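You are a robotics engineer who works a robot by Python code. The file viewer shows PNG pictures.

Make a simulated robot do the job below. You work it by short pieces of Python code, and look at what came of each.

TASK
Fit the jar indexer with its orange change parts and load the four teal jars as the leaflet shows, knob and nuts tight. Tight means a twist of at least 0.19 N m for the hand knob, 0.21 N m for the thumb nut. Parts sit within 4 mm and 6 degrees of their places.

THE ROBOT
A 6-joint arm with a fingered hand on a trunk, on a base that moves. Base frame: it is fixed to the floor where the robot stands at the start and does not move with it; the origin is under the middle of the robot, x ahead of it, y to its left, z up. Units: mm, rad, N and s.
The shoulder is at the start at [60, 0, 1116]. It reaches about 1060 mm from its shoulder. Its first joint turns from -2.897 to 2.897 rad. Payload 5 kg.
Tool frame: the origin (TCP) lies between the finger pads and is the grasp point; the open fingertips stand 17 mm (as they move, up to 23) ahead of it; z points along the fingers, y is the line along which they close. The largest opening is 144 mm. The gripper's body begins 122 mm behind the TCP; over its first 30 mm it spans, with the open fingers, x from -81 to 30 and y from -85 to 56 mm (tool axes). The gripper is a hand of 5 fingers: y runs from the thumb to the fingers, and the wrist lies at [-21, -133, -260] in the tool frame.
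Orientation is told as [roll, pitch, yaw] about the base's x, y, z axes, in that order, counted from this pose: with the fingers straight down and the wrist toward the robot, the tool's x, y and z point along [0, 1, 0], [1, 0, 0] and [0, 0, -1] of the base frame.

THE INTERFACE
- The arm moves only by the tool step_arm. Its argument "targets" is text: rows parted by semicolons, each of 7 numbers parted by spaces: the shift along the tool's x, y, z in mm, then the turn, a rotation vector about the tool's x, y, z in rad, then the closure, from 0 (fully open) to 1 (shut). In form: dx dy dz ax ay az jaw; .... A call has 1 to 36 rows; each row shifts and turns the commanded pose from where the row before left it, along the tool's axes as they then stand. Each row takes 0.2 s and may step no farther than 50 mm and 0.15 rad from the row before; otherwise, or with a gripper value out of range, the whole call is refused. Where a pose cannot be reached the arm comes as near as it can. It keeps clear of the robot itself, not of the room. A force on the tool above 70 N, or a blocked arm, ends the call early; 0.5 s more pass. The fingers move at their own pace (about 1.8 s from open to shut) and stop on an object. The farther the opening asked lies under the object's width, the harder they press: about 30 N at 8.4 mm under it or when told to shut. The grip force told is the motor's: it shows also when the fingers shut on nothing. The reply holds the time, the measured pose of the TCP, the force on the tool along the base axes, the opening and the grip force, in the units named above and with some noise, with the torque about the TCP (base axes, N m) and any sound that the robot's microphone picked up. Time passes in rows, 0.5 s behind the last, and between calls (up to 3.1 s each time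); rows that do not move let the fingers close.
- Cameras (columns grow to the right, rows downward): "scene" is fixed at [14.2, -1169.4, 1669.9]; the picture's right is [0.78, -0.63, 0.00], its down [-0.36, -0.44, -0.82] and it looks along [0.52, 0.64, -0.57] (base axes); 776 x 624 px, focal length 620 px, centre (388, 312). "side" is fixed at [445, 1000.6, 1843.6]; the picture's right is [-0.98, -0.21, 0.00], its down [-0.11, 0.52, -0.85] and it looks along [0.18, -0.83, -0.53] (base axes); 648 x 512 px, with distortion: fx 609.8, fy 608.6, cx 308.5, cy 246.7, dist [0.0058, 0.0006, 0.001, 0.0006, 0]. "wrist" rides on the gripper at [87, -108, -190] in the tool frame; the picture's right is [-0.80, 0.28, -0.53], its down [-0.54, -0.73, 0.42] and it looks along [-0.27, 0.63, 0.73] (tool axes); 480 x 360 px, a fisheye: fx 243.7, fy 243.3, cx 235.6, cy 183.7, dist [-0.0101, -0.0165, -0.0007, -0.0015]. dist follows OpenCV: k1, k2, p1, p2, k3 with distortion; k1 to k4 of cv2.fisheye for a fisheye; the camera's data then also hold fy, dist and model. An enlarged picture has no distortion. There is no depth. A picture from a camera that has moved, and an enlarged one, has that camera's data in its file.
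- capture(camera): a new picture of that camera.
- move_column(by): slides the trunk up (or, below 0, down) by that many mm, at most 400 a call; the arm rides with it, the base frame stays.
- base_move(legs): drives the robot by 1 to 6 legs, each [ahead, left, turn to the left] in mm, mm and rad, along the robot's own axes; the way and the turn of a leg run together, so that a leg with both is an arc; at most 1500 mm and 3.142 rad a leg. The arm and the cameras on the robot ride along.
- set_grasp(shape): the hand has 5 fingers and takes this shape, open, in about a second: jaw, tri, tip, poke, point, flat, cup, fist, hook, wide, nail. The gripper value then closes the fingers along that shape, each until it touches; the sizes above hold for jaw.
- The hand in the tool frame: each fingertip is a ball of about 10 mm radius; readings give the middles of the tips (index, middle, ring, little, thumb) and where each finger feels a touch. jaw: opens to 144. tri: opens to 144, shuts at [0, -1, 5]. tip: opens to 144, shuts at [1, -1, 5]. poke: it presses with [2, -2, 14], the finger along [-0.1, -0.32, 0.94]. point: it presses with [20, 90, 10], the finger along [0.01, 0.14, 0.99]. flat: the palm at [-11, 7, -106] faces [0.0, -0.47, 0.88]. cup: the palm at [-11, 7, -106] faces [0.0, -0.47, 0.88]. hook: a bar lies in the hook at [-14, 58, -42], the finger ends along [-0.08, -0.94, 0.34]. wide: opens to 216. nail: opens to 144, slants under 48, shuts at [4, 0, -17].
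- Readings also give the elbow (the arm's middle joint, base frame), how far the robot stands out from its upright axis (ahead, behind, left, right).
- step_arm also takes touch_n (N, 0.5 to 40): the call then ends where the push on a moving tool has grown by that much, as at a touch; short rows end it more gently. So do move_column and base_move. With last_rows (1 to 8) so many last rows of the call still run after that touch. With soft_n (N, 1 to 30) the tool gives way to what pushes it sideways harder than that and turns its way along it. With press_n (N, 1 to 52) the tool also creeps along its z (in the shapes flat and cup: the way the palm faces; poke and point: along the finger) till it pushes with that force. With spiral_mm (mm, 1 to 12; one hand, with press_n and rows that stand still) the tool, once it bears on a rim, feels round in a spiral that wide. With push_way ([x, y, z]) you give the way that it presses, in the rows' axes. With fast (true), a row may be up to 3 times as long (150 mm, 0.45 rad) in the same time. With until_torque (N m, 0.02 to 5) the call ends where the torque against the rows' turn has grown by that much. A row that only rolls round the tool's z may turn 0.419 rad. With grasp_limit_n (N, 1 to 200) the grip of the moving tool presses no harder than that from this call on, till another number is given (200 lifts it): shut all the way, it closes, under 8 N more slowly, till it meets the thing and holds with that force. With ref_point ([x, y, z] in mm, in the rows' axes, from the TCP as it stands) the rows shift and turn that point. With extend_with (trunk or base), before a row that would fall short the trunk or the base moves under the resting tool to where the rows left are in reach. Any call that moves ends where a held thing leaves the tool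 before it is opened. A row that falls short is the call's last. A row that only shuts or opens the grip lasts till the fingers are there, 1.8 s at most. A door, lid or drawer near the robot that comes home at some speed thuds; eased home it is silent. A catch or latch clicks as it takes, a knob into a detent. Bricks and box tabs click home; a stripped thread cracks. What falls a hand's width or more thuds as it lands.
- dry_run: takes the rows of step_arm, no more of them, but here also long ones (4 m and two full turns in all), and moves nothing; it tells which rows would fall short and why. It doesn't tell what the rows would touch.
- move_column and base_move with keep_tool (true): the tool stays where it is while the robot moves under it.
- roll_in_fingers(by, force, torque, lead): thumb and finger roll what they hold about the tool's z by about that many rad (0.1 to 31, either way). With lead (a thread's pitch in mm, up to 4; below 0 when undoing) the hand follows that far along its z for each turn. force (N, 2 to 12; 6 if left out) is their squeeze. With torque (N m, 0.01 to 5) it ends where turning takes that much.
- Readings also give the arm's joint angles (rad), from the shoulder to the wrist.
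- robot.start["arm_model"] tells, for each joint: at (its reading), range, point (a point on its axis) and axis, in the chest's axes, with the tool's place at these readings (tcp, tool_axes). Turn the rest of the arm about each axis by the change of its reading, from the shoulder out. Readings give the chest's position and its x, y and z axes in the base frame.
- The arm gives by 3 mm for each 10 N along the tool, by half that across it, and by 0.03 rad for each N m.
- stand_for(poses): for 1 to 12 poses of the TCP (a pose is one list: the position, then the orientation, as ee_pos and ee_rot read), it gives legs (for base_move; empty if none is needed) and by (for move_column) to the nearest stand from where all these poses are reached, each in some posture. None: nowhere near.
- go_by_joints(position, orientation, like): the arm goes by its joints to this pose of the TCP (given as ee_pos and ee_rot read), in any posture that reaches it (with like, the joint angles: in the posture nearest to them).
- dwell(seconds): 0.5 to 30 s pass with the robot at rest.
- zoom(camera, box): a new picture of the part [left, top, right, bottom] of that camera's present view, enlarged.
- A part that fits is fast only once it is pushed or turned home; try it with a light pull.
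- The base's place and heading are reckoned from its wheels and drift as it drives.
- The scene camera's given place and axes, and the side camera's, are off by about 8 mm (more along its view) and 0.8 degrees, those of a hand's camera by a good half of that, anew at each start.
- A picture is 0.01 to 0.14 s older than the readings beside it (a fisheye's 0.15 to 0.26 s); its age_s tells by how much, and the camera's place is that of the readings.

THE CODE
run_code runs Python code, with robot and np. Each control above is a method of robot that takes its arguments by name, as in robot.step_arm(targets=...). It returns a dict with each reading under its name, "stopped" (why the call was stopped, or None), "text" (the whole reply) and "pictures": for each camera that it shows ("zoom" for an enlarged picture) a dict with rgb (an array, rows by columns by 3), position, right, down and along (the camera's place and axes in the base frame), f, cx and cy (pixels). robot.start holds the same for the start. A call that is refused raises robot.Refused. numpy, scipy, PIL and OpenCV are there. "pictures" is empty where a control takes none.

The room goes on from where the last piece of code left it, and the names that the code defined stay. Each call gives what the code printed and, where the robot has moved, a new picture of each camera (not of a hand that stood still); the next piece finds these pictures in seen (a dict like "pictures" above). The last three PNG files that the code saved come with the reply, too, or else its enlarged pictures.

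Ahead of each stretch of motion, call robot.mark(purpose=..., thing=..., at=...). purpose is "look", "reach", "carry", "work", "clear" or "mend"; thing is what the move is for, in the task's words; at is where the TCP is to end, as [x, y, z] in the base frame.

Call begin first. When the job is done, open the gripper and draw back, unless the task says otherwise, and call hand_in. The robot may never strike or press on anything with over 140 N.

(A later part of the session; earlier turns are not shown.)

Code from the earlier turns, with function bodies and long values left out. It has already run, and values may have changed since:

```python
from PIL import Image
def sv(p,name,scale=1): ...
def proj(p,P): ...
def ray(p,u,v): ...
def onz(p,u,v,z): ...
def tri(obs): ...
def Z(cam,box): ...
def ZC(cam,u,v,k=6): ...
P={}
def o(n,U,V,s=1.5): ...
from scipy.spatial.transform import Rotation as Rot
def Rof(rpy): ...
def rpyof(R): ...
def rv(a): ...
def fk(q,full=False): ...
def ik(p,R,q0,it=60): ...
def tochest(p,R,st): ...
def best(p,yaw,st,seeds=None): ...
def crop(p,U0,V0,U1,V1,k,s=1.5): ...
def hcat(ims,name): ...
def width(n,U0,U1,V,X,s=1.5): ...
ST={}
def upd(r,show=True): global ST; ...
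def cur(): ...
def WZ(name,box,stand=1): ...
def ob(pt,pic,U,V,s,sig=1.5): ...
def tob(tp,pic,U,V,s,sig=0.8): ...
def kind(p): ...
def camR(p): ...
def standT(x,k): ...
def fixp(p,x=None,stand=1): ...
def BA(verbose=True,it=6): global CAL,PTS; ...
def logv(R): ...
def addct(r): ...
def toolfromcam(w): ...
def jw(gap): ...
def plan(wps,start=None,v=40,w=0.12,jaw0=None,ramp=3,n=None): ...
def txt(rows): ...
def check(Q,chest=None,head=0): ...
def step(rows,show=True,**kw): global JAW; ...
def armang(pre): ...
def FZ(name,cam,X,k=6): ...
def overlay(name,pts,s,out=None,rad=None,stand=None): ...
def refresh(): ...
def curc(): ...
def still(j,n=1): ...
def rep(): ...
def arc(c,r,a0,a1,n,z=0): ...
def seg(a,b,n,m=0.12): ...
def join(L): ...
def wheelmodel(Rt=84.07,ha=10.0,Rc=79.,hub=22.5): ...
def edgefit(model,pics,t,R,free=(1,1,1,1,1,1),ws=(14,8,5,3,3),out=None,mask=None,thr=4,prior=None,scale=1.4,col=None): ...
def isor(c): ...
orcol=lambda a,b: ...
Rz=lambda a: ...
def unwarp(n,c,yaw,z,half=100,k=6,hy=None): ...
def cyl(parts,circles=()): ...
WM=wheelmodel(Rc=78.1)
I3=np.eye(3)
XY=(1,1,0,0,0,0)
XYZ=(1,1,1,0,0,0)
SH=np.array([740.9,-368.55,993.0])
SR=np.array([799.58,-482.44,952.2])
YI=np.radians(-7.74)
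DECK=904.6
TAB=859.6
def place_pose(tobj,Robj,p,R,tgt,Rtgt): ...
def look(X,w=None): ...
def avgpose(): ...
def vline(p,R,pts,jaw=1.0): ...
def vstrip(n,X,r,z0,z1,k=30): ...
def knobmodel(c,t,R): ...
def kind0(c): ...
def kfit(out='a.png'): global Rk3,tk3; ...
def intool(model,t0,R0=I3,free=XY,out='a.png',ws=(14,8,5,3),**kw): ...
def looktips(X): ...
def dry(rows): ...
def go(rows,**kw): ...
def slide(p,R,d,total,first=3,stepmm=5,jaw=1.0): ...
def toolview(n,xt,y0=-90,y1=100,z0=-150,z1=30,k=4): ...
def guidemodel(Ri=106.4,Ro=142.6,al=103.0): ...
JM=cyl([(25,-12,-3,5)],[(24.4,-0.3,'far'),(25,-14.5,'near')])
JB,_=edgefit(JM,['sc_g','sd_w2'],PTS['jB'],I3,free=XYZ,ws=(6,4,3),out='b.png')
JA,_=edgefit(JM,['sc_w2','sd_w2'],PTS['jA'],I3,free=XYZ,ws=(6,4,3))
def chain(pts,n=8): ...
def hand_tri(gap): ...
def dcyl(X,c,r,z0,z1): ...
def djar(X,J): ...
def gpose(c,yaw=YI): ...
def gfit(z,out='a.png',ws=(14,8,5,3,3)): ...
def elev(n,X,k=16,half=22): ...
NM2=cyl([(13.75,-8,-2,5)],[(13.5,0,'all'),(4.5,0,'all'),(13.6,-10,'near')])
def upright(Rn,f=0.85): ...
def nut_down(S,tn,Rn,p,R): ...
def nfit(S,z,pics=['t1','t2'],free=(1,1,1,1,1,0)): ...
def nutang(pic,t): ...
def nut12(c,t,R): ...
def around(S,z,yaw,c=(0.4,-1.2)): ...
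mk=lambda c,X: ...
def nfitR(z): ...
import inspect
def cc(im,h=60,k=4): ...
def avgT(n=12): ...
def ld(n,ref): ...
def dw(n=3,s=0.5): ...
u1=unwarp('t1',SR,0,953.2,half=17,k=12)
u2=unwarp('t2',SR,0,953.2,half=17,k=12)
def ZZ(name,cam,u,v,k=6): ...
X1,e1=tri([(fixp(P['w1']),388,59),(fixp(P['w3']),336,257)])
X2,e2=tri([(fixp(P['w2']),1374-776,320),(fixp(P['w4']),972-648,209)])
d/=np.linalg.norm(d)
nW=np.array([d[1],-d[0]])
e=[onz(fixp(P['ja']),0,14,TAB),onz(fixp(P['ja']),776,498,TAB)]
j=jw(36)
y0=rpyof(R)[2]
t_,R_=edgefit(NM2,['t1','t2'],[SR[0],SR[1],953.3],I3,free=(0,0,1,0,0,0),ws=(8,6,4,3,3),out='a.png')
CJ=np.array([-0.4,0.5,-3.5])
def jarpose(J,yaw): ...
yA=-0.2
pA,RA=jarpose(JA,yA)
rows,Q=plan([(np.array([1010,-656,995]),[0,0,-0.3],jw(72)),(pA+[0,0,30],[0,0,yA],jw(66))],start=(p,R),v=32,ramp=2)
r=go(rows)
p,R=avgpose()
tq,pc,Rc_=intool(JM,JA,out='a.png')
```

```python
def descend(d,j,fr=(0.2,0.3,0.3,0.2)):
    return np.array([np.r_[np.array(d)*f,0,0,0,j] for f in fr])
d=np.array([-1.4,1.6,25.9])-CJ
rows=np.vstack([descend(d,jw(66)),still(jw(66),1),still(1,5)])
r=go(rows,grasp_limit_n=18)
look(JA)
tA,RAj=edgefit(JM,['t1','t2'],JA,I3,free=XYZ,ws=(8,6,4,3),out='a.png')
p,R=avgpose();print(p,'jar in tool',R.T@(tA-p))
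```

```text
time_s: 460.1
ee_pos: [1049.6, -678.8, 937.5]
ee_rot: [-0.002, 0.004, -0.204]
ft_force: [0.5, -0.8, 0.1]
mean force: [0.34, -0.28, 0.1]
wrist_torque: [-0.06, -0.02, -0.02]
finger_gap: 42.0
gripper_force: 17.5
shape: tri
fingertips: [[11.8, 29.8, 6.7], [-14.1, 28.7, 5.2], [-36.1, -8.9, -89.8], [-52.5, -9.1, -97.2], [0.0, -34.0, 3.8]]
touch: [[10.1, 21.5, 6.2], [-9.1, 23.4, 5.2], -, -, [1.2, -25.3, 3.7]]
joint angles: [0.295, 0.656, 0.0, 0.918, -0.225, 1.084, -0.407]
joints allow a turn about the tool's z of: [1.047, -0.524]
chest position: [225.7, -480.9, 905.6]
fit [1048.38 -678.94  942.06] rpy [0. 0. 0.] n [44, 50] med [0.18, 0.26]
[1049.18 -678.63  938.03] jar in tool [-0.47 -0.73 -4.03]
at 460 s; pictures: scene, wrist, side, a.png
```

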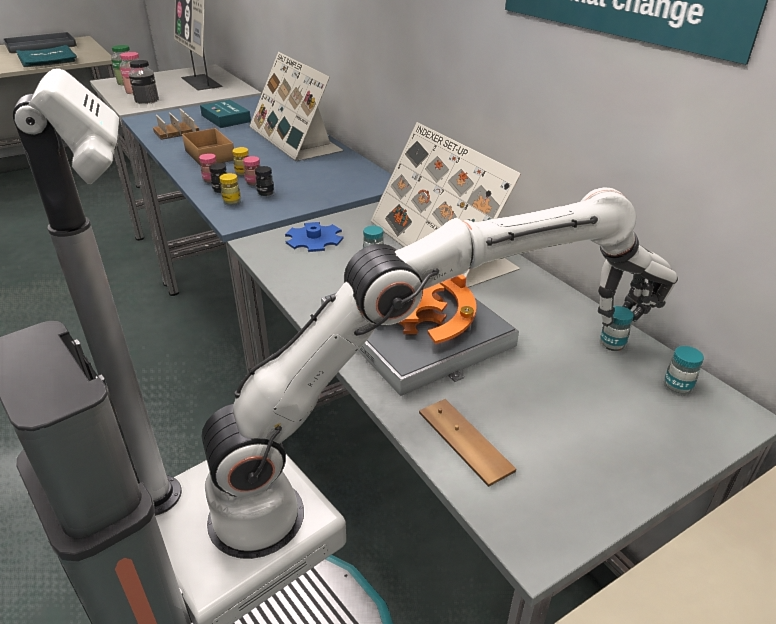

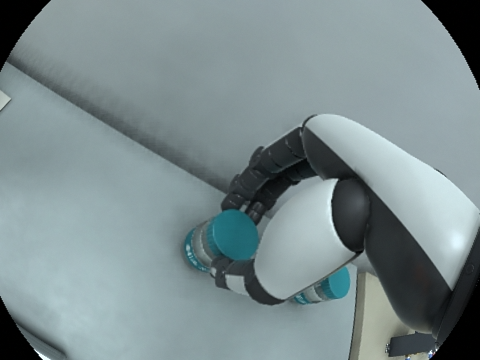

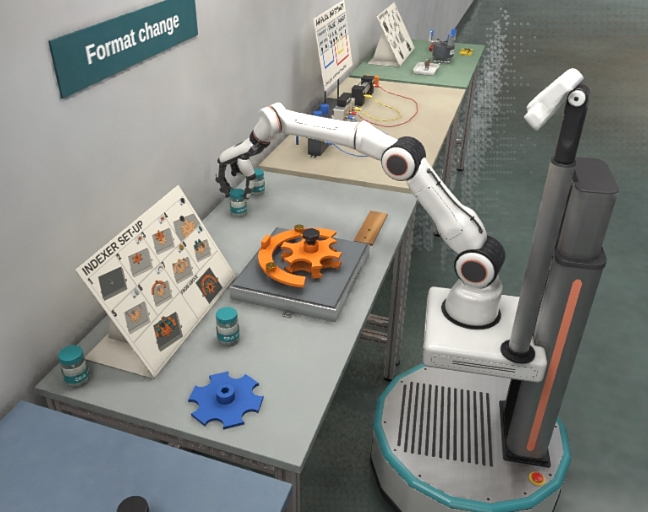

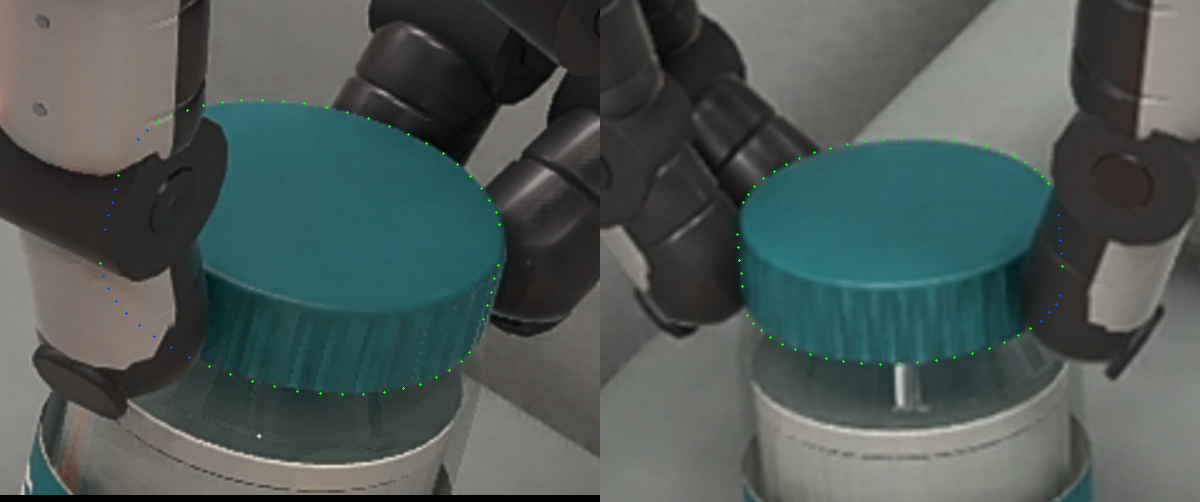

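```python
def pocket(a,yaw=None):
    y=np.radians(a)+(YI if abs(YI)<1 else np.radians(YI)) if yaw is None else np.radians(a)+yaw
    return np.array(SH[:2])+78.1*np.array([np.cos(y),np.sin(y)])
print(YI,[pocket(a) for a in (-90,-30,30,90)])
p,R=avgpose()
cj=R.T@(tA-p);RjT=R.T@I3     # jar in tool
yP=0.3
Rt=Rz(yP-rpyof(R)[2])@R
K=pocket(-30)
pt=np.r_[K,954.6+9+82.5]-Rt@cj
robot.mark(purpose='carry',thing='teal jar',at=[float(K[0]),float(K[1]),983.0])
e0=rpyof(R);e1=rpyof(Rt)
rows,Q=plan([(p+[-4,3,22],e0,1),(np.array([985,-612,1020]),e0*0.75+e1*0.25,1),(np.array([880,-500,1056]),e0*0.3+e1*0.7,1),(pt,e1,1)],start=(p,R),v=30,ramp=3)
check(Q);r=go(rows)
```

```text
-0.1350884841043611 [array([ 730.38, -445.94]), array([ 802.66, -416.35]), array([ 813.18, -338.96]), array([ 751.42, -291.16])]
n 16 max err 0.0 min sv 62.0 max dq 0.07 q [-0.01 -0.15  0.    1.71 -0.1   1.13 -0.66]
time_s: 464.6
ee_pos: [800.9, -416.6, 1043.5]
ee_rot: [0.0, 0.003, 0.297]
ft_force: [0.6, -0.2, -3.0]
wrist_torque: [-0.01, 0.01, 0.02]
finger_gap: 40.9
gripper_force: 18.4
shape: tri
fingertips: [[12.8, 28.8, 5.8], [-12.1, 29.4, 5.8], [-35.3, -6.2, -92.5], [-51.6, -7.9, -99.8], [0.0, -34.0, 3.8]]
touch: [[10.5, 22.5, 6.9], [-9.2, 23.7, 5.5], -, -, [-0.1, -25.2, 3.7]]
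joint angles: [-0.012, -0.15, 0.0, 1.712, -0.099, 1.133, -0.661]
joints allow a turn about the tool's z of: [2.094, -1.571]
chest position: [224.2, -481.3, 906.2]
at 465 s; pictures: scene, wrist, side
```

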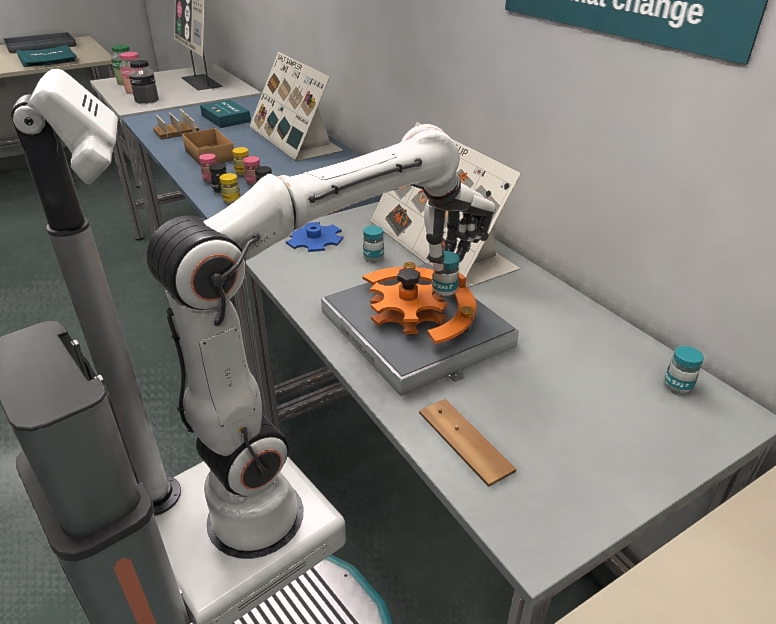

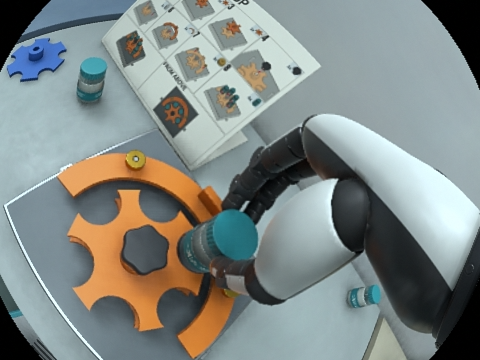

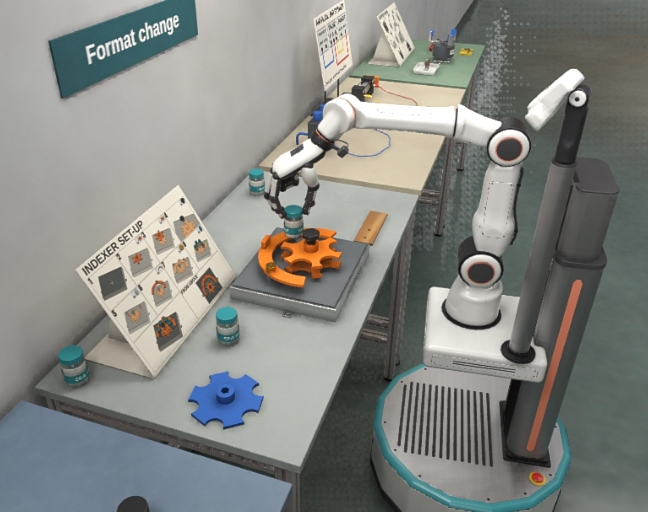

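```python
look([K[0]-15,K[1]+15,985])
print(WM[0].shape,WM[0].min(0),WM[0].max(0),np.linalg.norm(WM[0][:,:2],axis=1).max())
tw,Rw=edgefit(WM,['t1','t2'],[SH[0],SH[1],954.6],Rz(YI),free=(1,1,1,0,0,1),ws=(8,5,3,3),out='a.png',col=orcol)
FZ('jb','scene',np.array(JB)-[0,0,40]);
hcat([Image.fromarray(P['t1']['rgb']),Image.fromarray(P['t2']['rgb'])],'b.png')
cc(Image.fromarray(P['jb']['rgb']),200,2).save('c.png')
```

```text
(192, 3) [-82.79 -77.25   0.  ] [82.79 77.25  0.  ] 83.53288786197987
fit [ 740.66 -368.43  954.6 ] rpy [ 0.    0.   -7.54] n [125, 145] med [0.25, 0.22]
at 465 s; pictures: a.png, b.png, c.png
```

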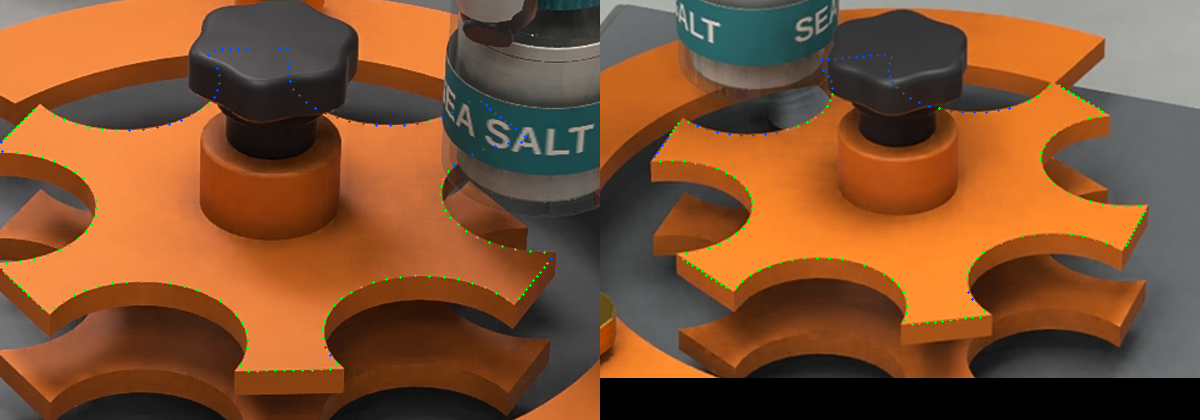

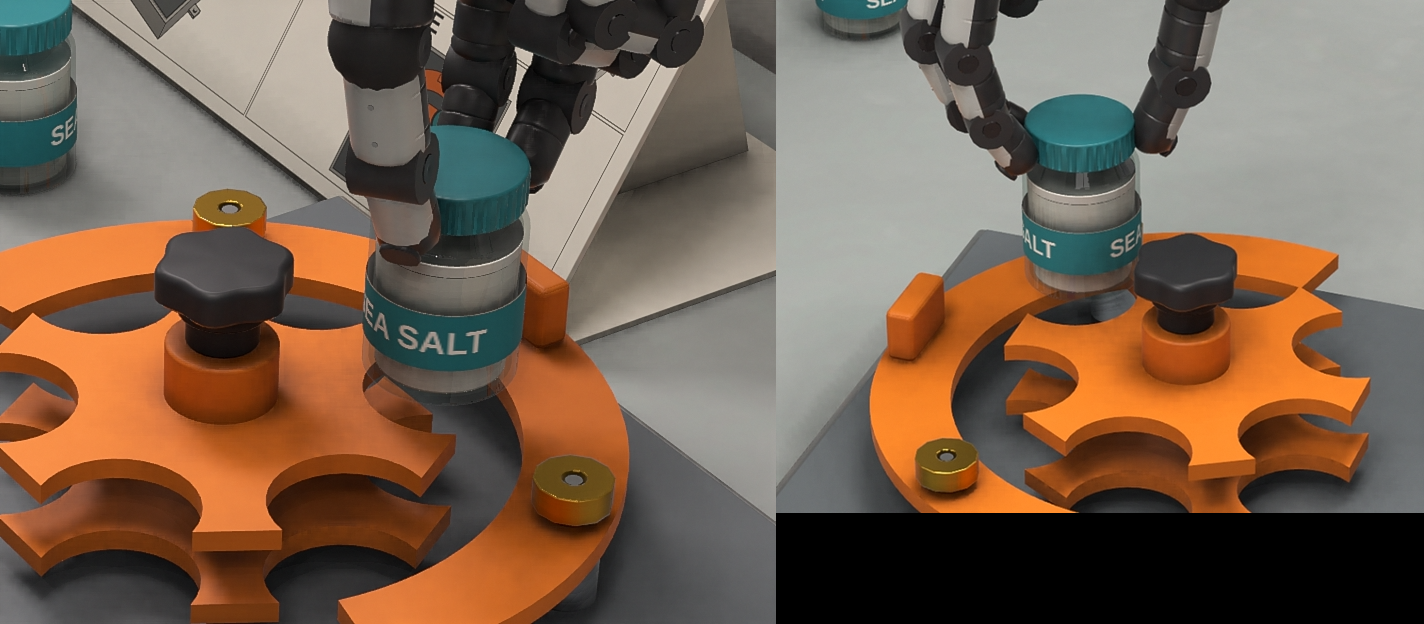

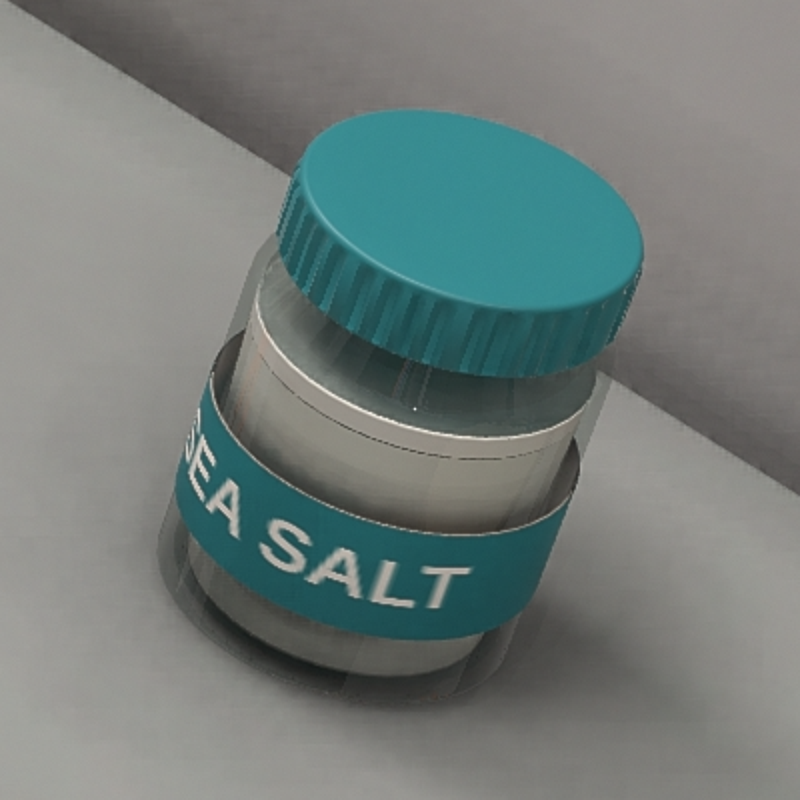

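```python
c=fixp(P['jb']);h,w=P['jb']['rgb'].shape[:2]
def px(x,y): return (w//2-200+x/2,h//2-200+y/2)
def hitcyl(c,uv,C,r):
    d=ray(c,*uv);o=c['position'][:2]-np.array(C[:2]);a=d[:2]@d[:2];b=2*o@d[:2];cc_=o@o-r*r;t=(-b-np.sqrt(b*b-4*a*cc_))/(2*a);return c['position']+t*d
def distaxis(c,uv,C):
    d=ray(c,*uv);o=np.array(C[:2])-c['position'][:2];return (d[0]*o[1]-d[1]*o[0])/np.linalg.norm(d[:2])
print('label sil',distaxis(c,px(190,425),JB),distaxis(c,px(563,540),JB),'glass',distaxis(c,px(166,520),JB),distaxis(c,px(600,430),JB))
for uv in ((400,529),(420,639),(380,703)): print(hitcyl(c,px(*uv),JB,27.6)[2]-JB[2])
```

```text
label sil -27.643551758650897 28.76860600411903 glass -26.436611153770745 28.067089451981484
-44.300109849478076
-66.02280433047724
-79.84316733469689
at 465 s; pictures: none, as the robot has not moved
```

```python
iste=lambda a:(a[:,1]>a[:,0]*1.35+6)&(a[:,2]>a[:,0]*1.35+6)
tecol=lambda a,b:iste(a)!=iste(b)
def combo(*ms):
    def f(c,t,R):
        L=[m(c,t,R) if callable(m) else m for m in ms];return np.vstack([x[0] for x in L]),np.vstack([x[1] for x in L])
    return f
tB,_=edgefit(JM,['jb'],JB,I3,free=XY,ws=(6,4,3),col=tecol)
for rr in (27.3,27.7,28.1):
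  for z in (-44.3,-66):
    print(rr,z,end=' ');edgefit(cyl([],[(rr,z,'near')]),['jb'],tB,I3,free=(0,0,1,0,0,0),ws=(6,4,3),col=tecol)
  print('sil',end=' ');edgefit(cyl([(rr,-63,-47,10)]),['jb'],tB,I3,free=XY,ws=(6,4,3),col=tecol)
LB=cyl([(27.7,-63,-47,8)],[(27.7,-44.3,'near'),(27.7,-66,'near')])
JF=combo(JM,LB)
edgefit(JF,['jb'],tB,I3,free=XY,ws=(6,4,3),col=tecol,out='c.png')
p,R=avgpose()
tj,Rj=edgefit(JF,['t1','t2'],p+R@cj,I3,free=(1,1,1,1,1,0),ws=(10,6,4,3),col=tecol,out='a.png')
print('bottom',tj+Rj@[0,0,-82.5],'pred top',p+R@cj)
```

```text
fit [1031.03 -837.9   942.06] rpy [0. 0. 0.] n [58] med [0.22]
27.3 -44.3 fit [1031.03 -837.9   942.09] rpy [0. 0. 0.] n [17] med [0.03]
27.3 -66 fit [1031.03 -837.9   941.24] rpy [0. 0. 0.] n [24] med [0.07]
sil fit [1028.06 -839.01  942.06] rpy [0. 0. 0.] n [12] med [0.04]
27.7 -44.3 fit [1031.03 -837.9   942.42] rpy [0. 0. 0.] n [17] med [0.06]
27.7 -66 fit [1031.03 -837.9   941.65] rpy [0. 0. 0.] n [24] med [0.08]
sil fit [1041.11 -834.69  942.06] rpy [0. 0. 0.] n [9] med [0.05]
28.1 -44.3 fit [1031.03 -837.9   942.76] rpy [0. 0. 0.] n [19] med [0.05]
28.1 -66 fit [1031.03 -837.9   942.04] rpy [0. 0. 0.] n [24] med [0.12]
sil fit [1052.27 -830.94  942.06] rpy [0. 0. 0.] n [10] med [0.03]
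fit [1030.8  -837.95  942.06] rpy [0. 0. 0.] n [110] med [0.2]
fit [ 800.29 -416.43 1047.32] rpy [0.25 0.85 0.  ] n [73, 100] med [0.13, 0.2]
bottom [ 799.07 -416.07  964.83] pred top [ 800.83 -417.11 1047.57]
at 465 s; pictures: c.png, a.png
```

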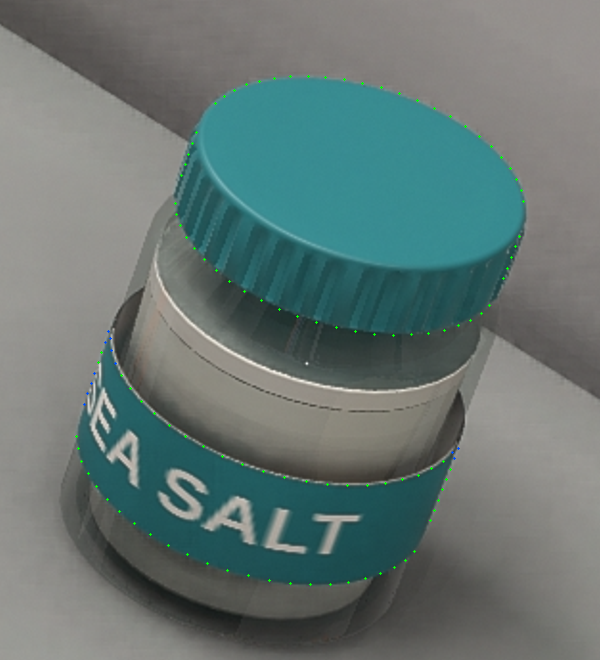

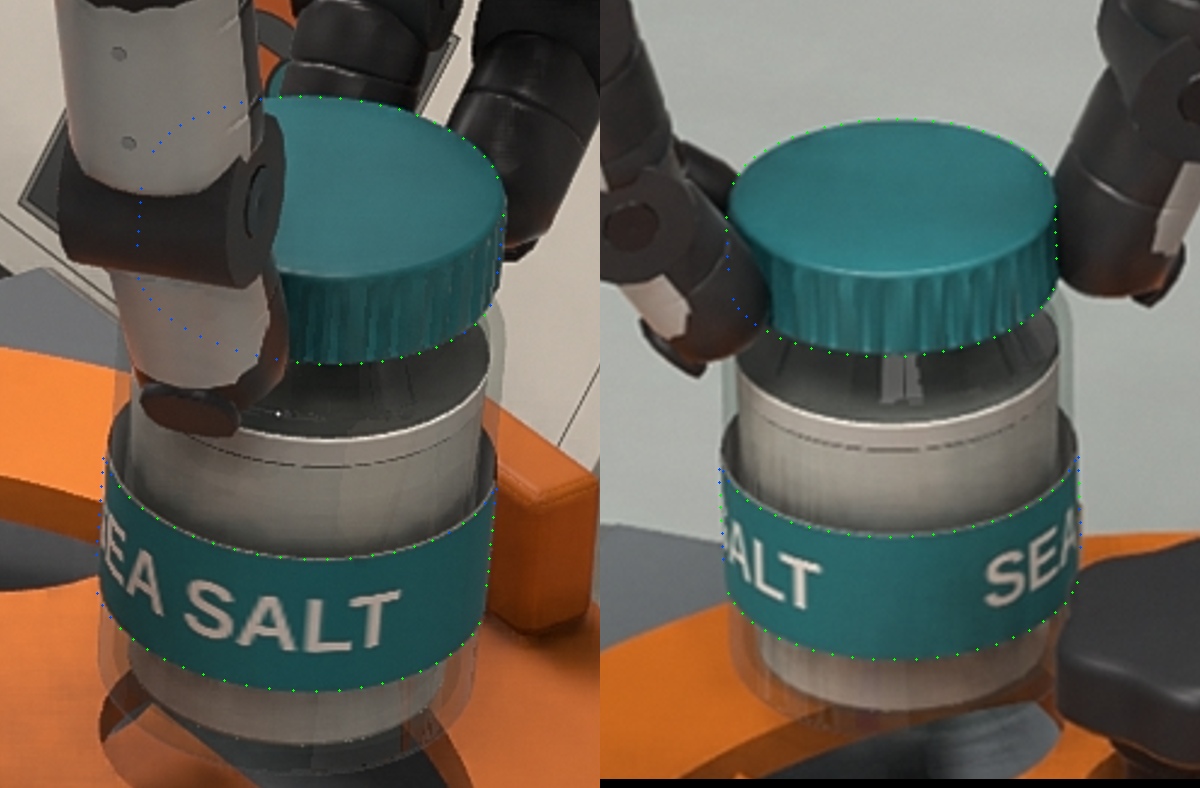

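```python
LB=cyl([(27.5,-63,-47,8)],[(27.5,-44.15,'near'),(27.5,-66.6,'near')]);JF=combo(JM,LB)
SW=tw[:2].copy();YW=Rot.from_matrix(Rw).as_euler('xyz')[2]
def pocket(a):
    y=np.radians(a)+YW;return SW+78.1*np.array([np.cos(y),np.sin(y)])
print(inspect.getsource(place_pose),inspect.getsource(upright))
def jarfit(guess,pics=('t1','t2'),out='a.png',zc=-45):
    look(np.array(guess)+[0,0,zc])
    t,Rr=edgefit(JF,list(pics),guess,I3,free=(1,1,1,1,1,0),ws=(10,6,4,3),col=tecol,out=out)
    print('foot',t+Rr@[0,0,-82.5]);return t,Rr
def jarrows(tj,Rj,K,ztop,fr,zfr=None,jaw=1.0):
    """move the held jar upright with its top at (K,ztop); fr: share of the sideways/tilt correction per row, zfr: of the height"""
    p,R=avgpose();zfr=fr if zfr is None else zfr
    ax=np.cross(Rj[:,2],[0,0,1.]);pts=[]
    for a,b in zip(np.cumsum(fr),np.cumsum(zfr)):
        dR=rv(ax*a);top=tj+np.r_[(np.array(K)-tj[:2])*a,(ztop-tj[2])*b]
        pts.append((top+dR@(p-tj),dR@R))
    return vline(p,R,pts,jaw)
K=pocket(-30);print(K)
tj,Rj=edgefit(JF,['t1','t2'],tj,Rj,free=(1,1,1,1,1,0),ws=(4,3),col=tecol)
rows=jarrows(tj,Rj,K,954.6+2.5+82.5,[0.45,0.4,0.15],[0.3,0.4,0.3]);print(rows)
r=go(rows)
tj,Rj=jarfit(np.r_[K,954.6+2.5+82.5])
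```

```text
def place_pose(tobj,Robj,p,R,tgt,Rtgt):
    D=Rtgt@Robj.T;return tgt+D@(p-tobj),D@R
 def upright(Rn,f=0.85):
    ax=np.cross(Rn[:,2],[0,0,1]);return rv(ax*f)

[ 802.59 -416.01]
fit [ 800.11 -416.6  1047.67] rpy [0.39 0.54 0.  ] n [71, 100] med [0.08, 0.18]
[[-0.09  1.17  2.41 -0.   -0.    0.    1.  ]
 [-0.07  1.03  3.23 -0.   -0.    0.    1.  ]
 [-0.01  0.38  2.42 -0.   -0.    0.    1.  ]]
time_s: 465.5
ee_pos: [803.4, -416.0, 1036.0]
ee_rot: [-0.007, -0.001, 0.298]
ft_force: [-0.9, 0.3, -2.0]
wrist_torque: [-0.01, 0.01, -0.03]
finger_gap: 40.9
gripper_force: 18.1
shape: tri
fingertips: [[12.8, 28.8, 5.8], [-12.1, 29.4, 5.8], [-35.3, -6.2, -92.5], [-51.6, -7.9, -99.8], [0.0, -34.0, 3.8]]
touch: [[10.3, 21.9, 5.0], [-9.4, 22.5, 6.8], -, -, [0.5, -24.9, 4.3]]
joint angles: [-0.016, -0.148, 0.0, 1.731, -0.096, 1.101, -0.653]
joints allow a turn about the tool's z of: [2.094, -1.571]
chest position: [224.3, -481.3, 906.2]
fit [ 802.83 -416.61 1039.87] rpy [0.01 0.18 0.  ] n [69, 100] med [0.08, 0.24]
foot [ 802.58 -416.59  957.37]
at 466 s; pictures: scene, wrist, side, a.png
```

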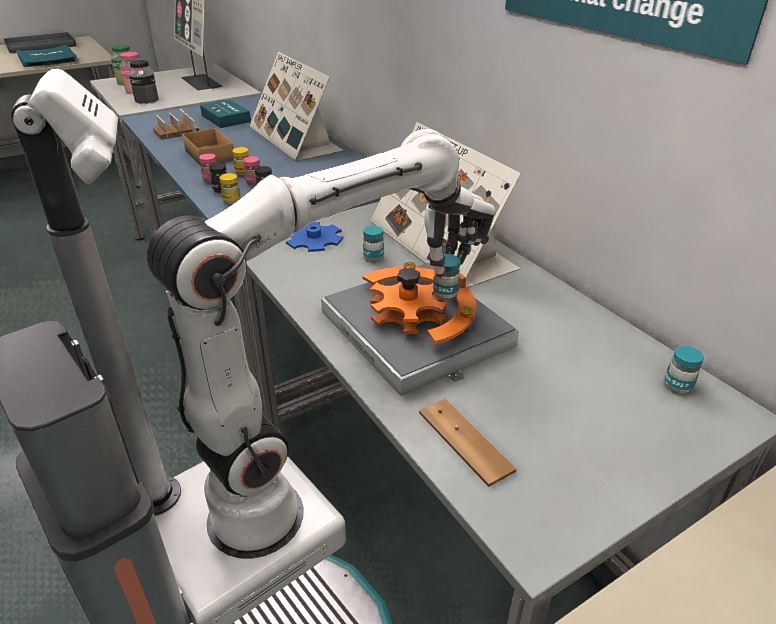

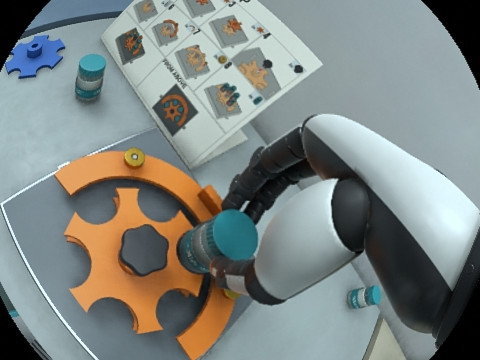

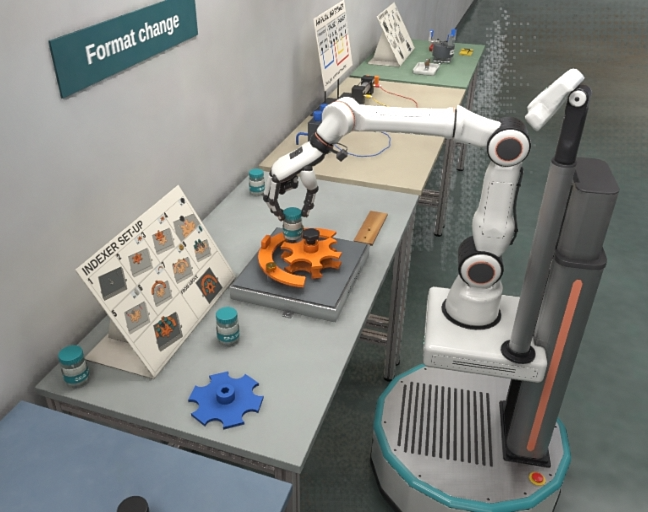

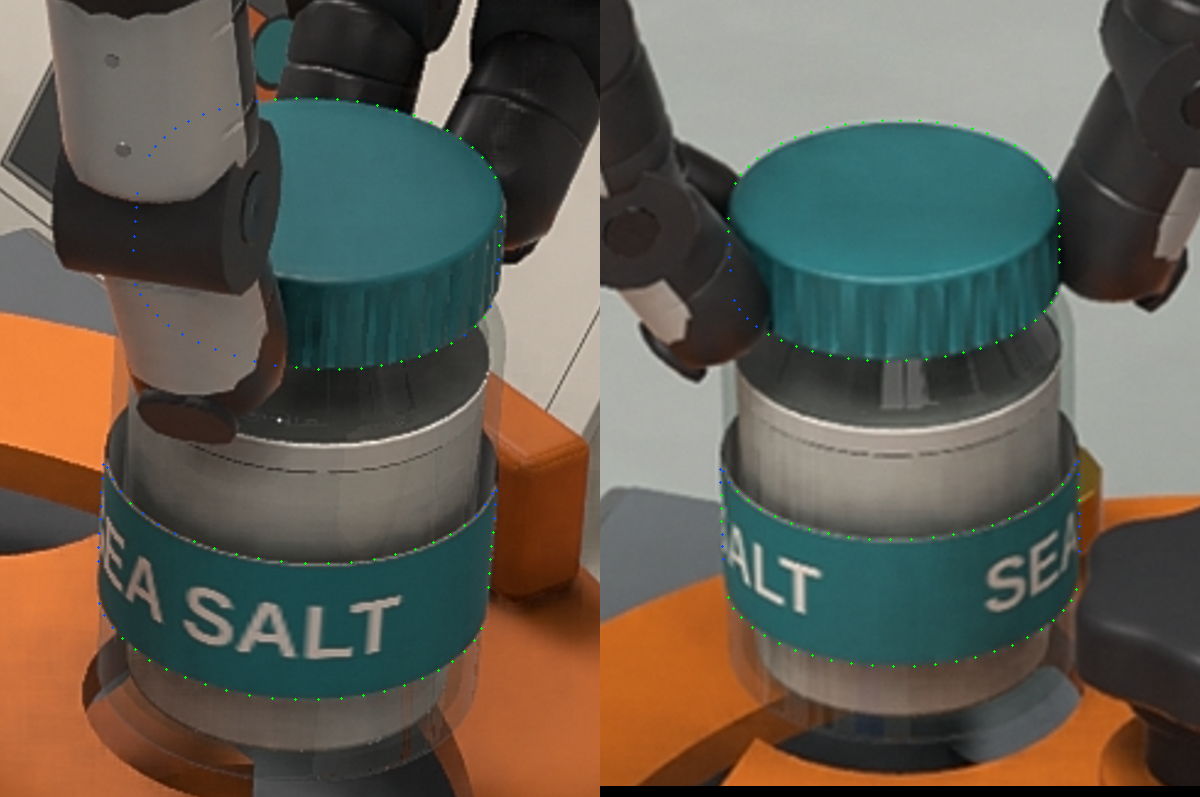

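```python
n=14
rows=jarrows(tj,Rj,K,DECK+82.5-3.5,[0.7,0.3]+[0]*(n-2),[1/n]*n)
r=go(rows,touch_n=5)
p,R=avgpose()
tj,Rj=jarfit(p+R@cj)
```

```text
time_s: 469.1
ee_pos: [804.1, -415.8, 982.7]
ee_rot: [-0.011, -0.009, 0.297]
ft_force: [-1.0, 0.5, 0.3]
wrist_torque: [0.0, 0.01, -0.03]
finger_gap: 41.0
gripper_force: 17.8
shape: tri
fingertips: [[12.8, 28.8, 5.8], [-12.1, 29.4, 5.8], [-35.3, -6.2, -92.5], [-51.6, -7.9, -99.8], [0.6, -34.9, 4.5]]
touch: [[9.6, 21.0, 5.7], [-9.1, 23.2, 6.2], -, -, [0.7, -25.7, 4.0]]
joint angles: [-0.016, -0.155, 0.0, 1.868, -0.019, 0.937, -0.641]
joints allow a turn about the tool's z of: [2.443, -1.745]
chest position: [224.1, -481.3, 906.1]
stopped in row 14: the force on the tool changed by as much as was asked; the commanded pose now lies on the row's line, as far along as the tool got
fit [ 803.72 -415.85  987.2 ] rpy [0.55 0.51 0.  ] n [45, 42] med [0.18, 0.2]
foot [ 802.98 -415.05  904.71]
at 469 s; pictures: scene, wrist, side, a.png
```

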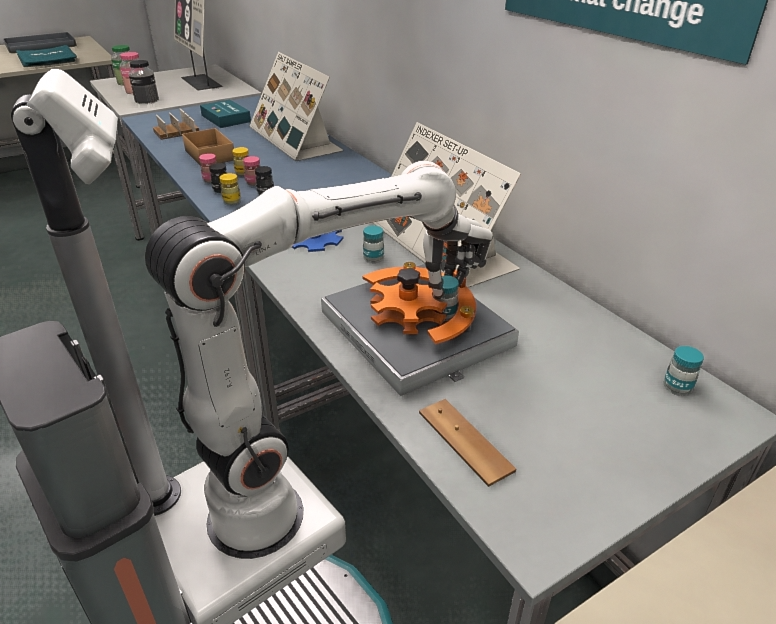

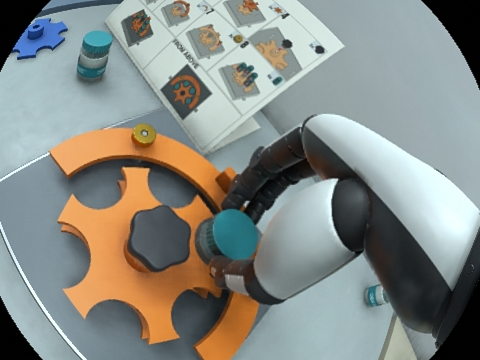

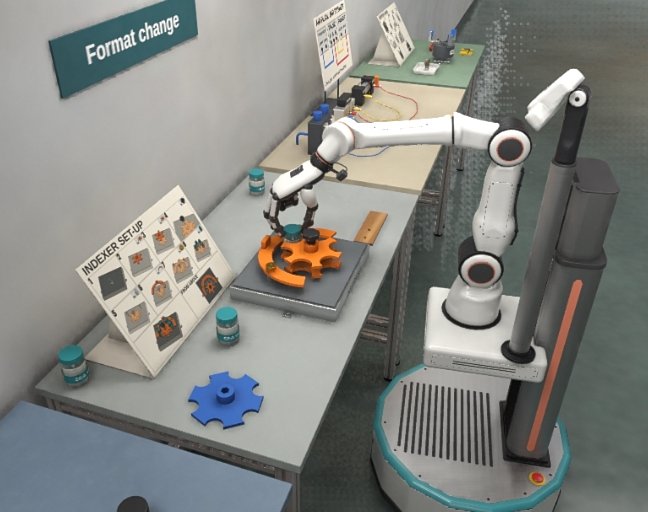

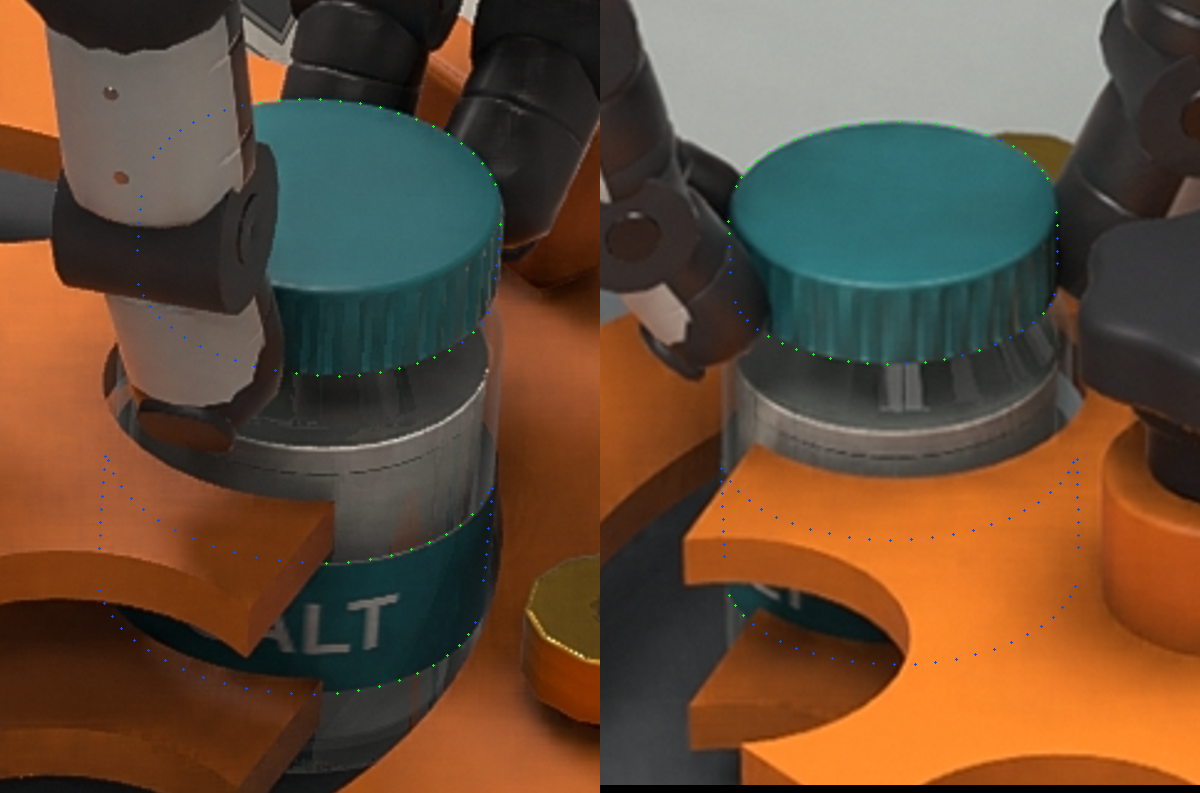

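```python
J1=tj.copy()
JB=np.array([1030.8,-837.9,942.06])
p,R=avgpose();e0=rpyof(R)
for y in (-0.25,-0.35,-0.45,-0.55):
    pB,RB=jarpose(JB,y)
    rows,Q=plan([(p+[0,0,34],e0,jw(58)),(np.array([900,-570,1025]),[0,0,0.0],jw(66)),(pB+[-22,24,42],[0,0,y+0.03],jw(66)),(pB+[0,0,26],[0,0,y],jw(66))],start=(p,R),v=40,ramp=3,jaw0=jw(58))
    print(y,end=' ');check(Q);print(dry(rows)[:200])
```

```text
-0.25 n 17 max err 0.0 min sv 24.0 max dq 0.2 q [ 0.47  0.9   0.    0.45 -0.4   1.36 -0.35]
every row is in reach
-0.35 n 20 max err 2.2 min sv 6.0 max dq 0.29 q [ 0.38  1.07  0.    0.15 -0.83  1.64  0.05]
would fall short: row 20 (row 20: the arm is stretched; short by 4.0 mm and 0.0 rad; the last pose is in reach with the trunk moved by 50.0 mm; with extend_with the robot looks for a place from which 
-0.45 n 24 max err 46.1 min sv 10.0 max dq 0.38 q [ 0.31  0.99  0.    0.33 -1.13  1.85  0.57]
would fall short: row 22, 23, 24 (row 22: the arm is stretched; short by 37.0 mm and 0.052 rad; the last pose is in reach with the trunk moved by 200.0 mm; with extend_with the robot looks for a place
-0.55 n 28 max err 139.8 min sv 0.0 max dq 0.47 q [ 0.28  0.96  0.    0.44 -1.16  2.15  1.16]
would fall short: row 23, 24, 25, 26, 27, 28 (row 23: the arm is stretched; short by 39.0 mm and 0.087 rad; no clear posture reaches the last pose from here; it does with the base 200.0 mm ahead and 0
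at 469 s; pictures: scene, wrist, side
```

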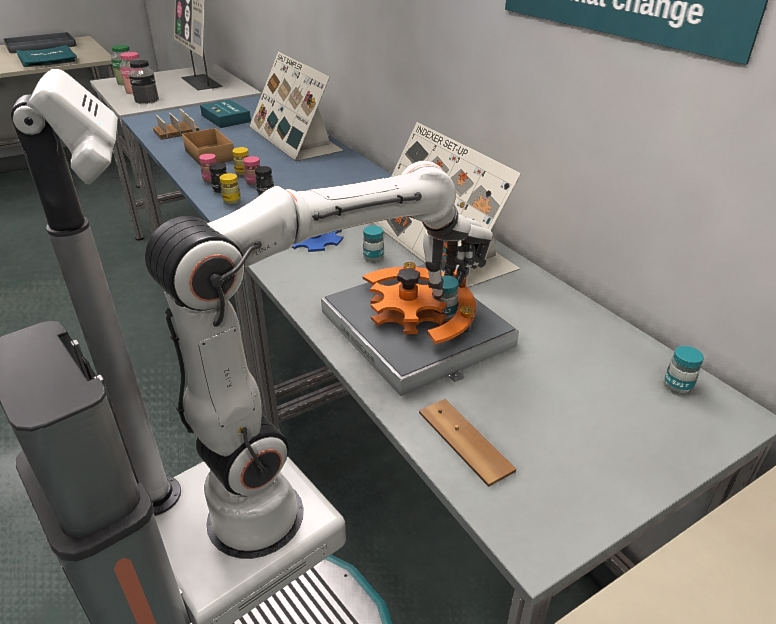

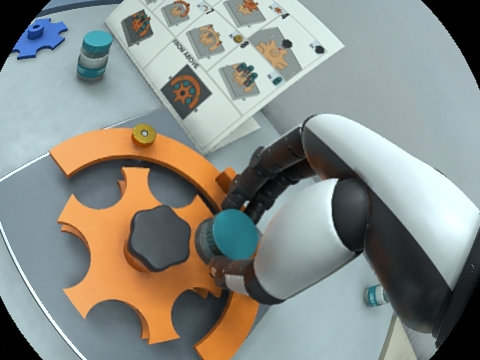

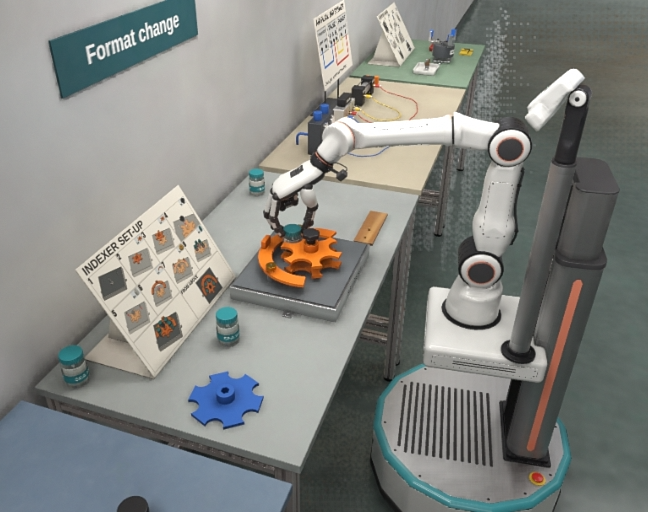

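```python
np.set_printoptions(suppress=True,precision=2,linewidth=160)
print(y,pB,e0);print(Q)
```

```text
-0.55 [1031.21 -837.41  938.56] [-0.01 -0.01  0.3 ]
[[ 804.15 -416.15  984.33   -0.01    0.01    1.86    0.6 ]
 [ 804.15 -416.15  985.93   -0.01    0.01    1.78    0.6 ]
 [ 804.15 -416.15  988.34   -0.01    0.01    1.66    0.6 ]
 [ 804.15 -416.15  990.76   -0.01    0.      1.54    0.6 ]
 [ 804.15 -416.15  993.2    -0.01    0.      1.42    0.6 ]
 [ 804.15 -416.15  995.65   -0.01   -0.      1.3     0.6 ]
 [ 804.15 -416.15  998.12   -0.01   -0.      1.18    0.6 ]
 [ 804.15 -416.15 1000.61   -0.01   -0.01    1.06    0.6 ]
 [ 804.15 -416.15 1003.13   -0.01   -0.01    0.95    0.6 ]
 [ 804.15 -416.15 1005.68   -0.01   -0.01    0.83    0.6 ]
 [ 804.15 -416.15 1008.26   -0.01   -0.01    0.71    0.6 ]
 [ 804.15 -416.15 1010.89   -0.01   -0.01    0.59    0.6 ]
 [ 804.15 -416.15 1013.57   -0.01   -0.01    0.47    0.6 ]
 [ 804.15 -416.15 1016.33   -0.01   -0.01    0.35    0.6 ]
 [ 811.35 -426.96 1019.41   -0.01   -0.01    0.23    0.59]
 [ 833.09 -460.13 1021.7    -0.01   -0.01    0.16    0.58]
 [ 854.5  -493.56 1023.23   -0.     -0.      0.12    0.56]
 [ 875.42 -527.32 1024.34   -0.     -0.      0.07    0.55]
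 [ 895.45 -561.62 1024.97   -0.     -0.      0.02    0.54]
 [ 913.3  -597.08 1024.27    0.      0.     -0.06    0.54]
 [ 928.82 -633.53 1021.31    0.      0.     -0.14    0.54]
 [ 943.06 -670.28 1016.44    0.      0.     -0.22    0.54]
 [ 957.01 -706.9  1009.89    0.      0.     -0.31    0.54]
 [ 971.64 -742.94 1001.82    0.      0.     -0.39    0.54]
 [ 988.02 -777.85  992.34    0.      0.     -0.46    0.54]
 [1007.4  -810.77  981.53    0.      0.     -0.52    0.54]
 [1022.97 -829.24  970.93    0.      0.     -0.54    0.54]
 [1031.21 -837.41  964.56    0.      0.     -0.55    0.54]]
at 469 s; pictures: none, as the robot has not moved
```

```python
print(R,rpyof(R),ST['ee_rot'],ST['ee_pos'],ST['time_s'])
print(rows[:4]);print(avgpose())
```

```text
[[-0.29  0.96  0.01]
 [ 0.96  0.29 -0.01]
 [-0.01  0.01 -1.  ]] [-0.01  0.01  1.9 ] [-0.011, -0.009, 0.297] [804.1, -415.8, 982.7] 469.1
[[-0.01  0.01 -0.8   0.    0.    0.04  0.6 ]
 [-0.02  0.02 -1.6   0.    0.    0.08  0.6 ]
 [-0.02  0.02 -2.41  0.    0.    0.12  0.6 ]
 [-0.01  0.03 -2.42  0.    0.    0.12  0.6 ]]
(array([ 804.15, -416.15,  983.53]), array([[ 0.48,  0.88,  0.01],
       [ 0.88, -0.48, -0.01],
       [-0.  ,  0.02, -1.  ]]))
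at 469 s; pictures: none, as the robot has not moved
```

```python
RB=np.array([[0,1,0],[1,0,0],[0,0,-1.]])
import types
def gl(f,seen_):
    if f in seen_: return set()
    seen_.add(f);out=set()
    def names(co):
        import dis
        s={i.argval for i in dis.get_instructions(co) if i.opname=='LOAD_GLOBAL'}
        for k in co.co_consts:
            if isinstance(k,types.CodeType): s|=names(k)
        return s
    for nme in names(f.__code__):
        v=globals().get(nme)
        if isinstance(v,types.FunctionType) and v.__globals__ is globals(): out|=gl(v,seen_)
        elif v is not None and not callable(v) and not isinstance(v,types.ModuleType): out.add(nme)
    return out
S_=set();U=set()
for f in [upd,cur,curc,avgpose,plan,check,dry,step,go,vline,look,looktips,FZ,WZ,fixp,proj,edgefit,intool,unwarp,jarfit,jarrows,pocket,jarpose,JM,JF,tecol,orcol,hand_tri]:
    if isinstance(f,types.FunctionType): U|=gl(f,S_)
print(sorted(U))
p,R=avgpose();e0=rpyof(R);print(p,e0)
for y in (-0.25,-0.35,-0.45,-0.55):
    pB,RjB=jarpose(JB,y)
    rows,Q=plan([(p+[0,0,34],e0,jw(58)),(np.array([900,-570,1025]),[0,0,0.0],jw(66)),(pB+[-22,24,42],[0,0,y+0.03],jw(66)),(pB+[0,0,26],[0,0,y],jw(66))],start=(p,R),v=40,ramp=3,jaw0=jw(58))
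    print(y,end=' ');check(Q);print(dry(rows)[:200])
```

```text
['AX', 'CAL', 'CJ', 'CT', 'I3', 'IDX', 'JAW', 'LOG', 'P', 'POSE', 'PT', 'R0t', 'RB', 'RNG', 'S0', 'ST', 'STAND', 'SW', 'T0', 'YW', 'q_at', 'robot']
[ 804.15 -416.15  983.53] [-0.01 -0.01  0.3 ]
-0.25 n 16 max err 3.1 min sv 12.0 max dq 0.31 q [ 0.51  1.09  0.    0.09 -0.3   1.58 -0.72]
would fall short: row 16 (row 16: the arm is stretched; short by 7.0 mm and 0.0 rad; the last pose is in reach with the trunk moved by 50.0 mm; with extend_with the robot looks for a place from which 
-0.35 n 16 max err 0.0 min sv 14.0 max dq 0.19 q [ 0.5   0.96  0.    0.34 -0.31  1.42 -0.56]
every row is in reach
-0.45 n 16 max err 0.0 min sv 22.0 max dq 0.18 q [ 0.48  0.91  0.    0.43 -0.37  1.37 -0.42]
every row is in reach
-0.55 n 16 max err 0.0 min sv 25.0 max dq 0.18 q [ 0.46  0.89  0.    0.46 -0.44  1.35 -0.28]
every row is in reach
at 469 s; pictures: scene, wrist, side
```

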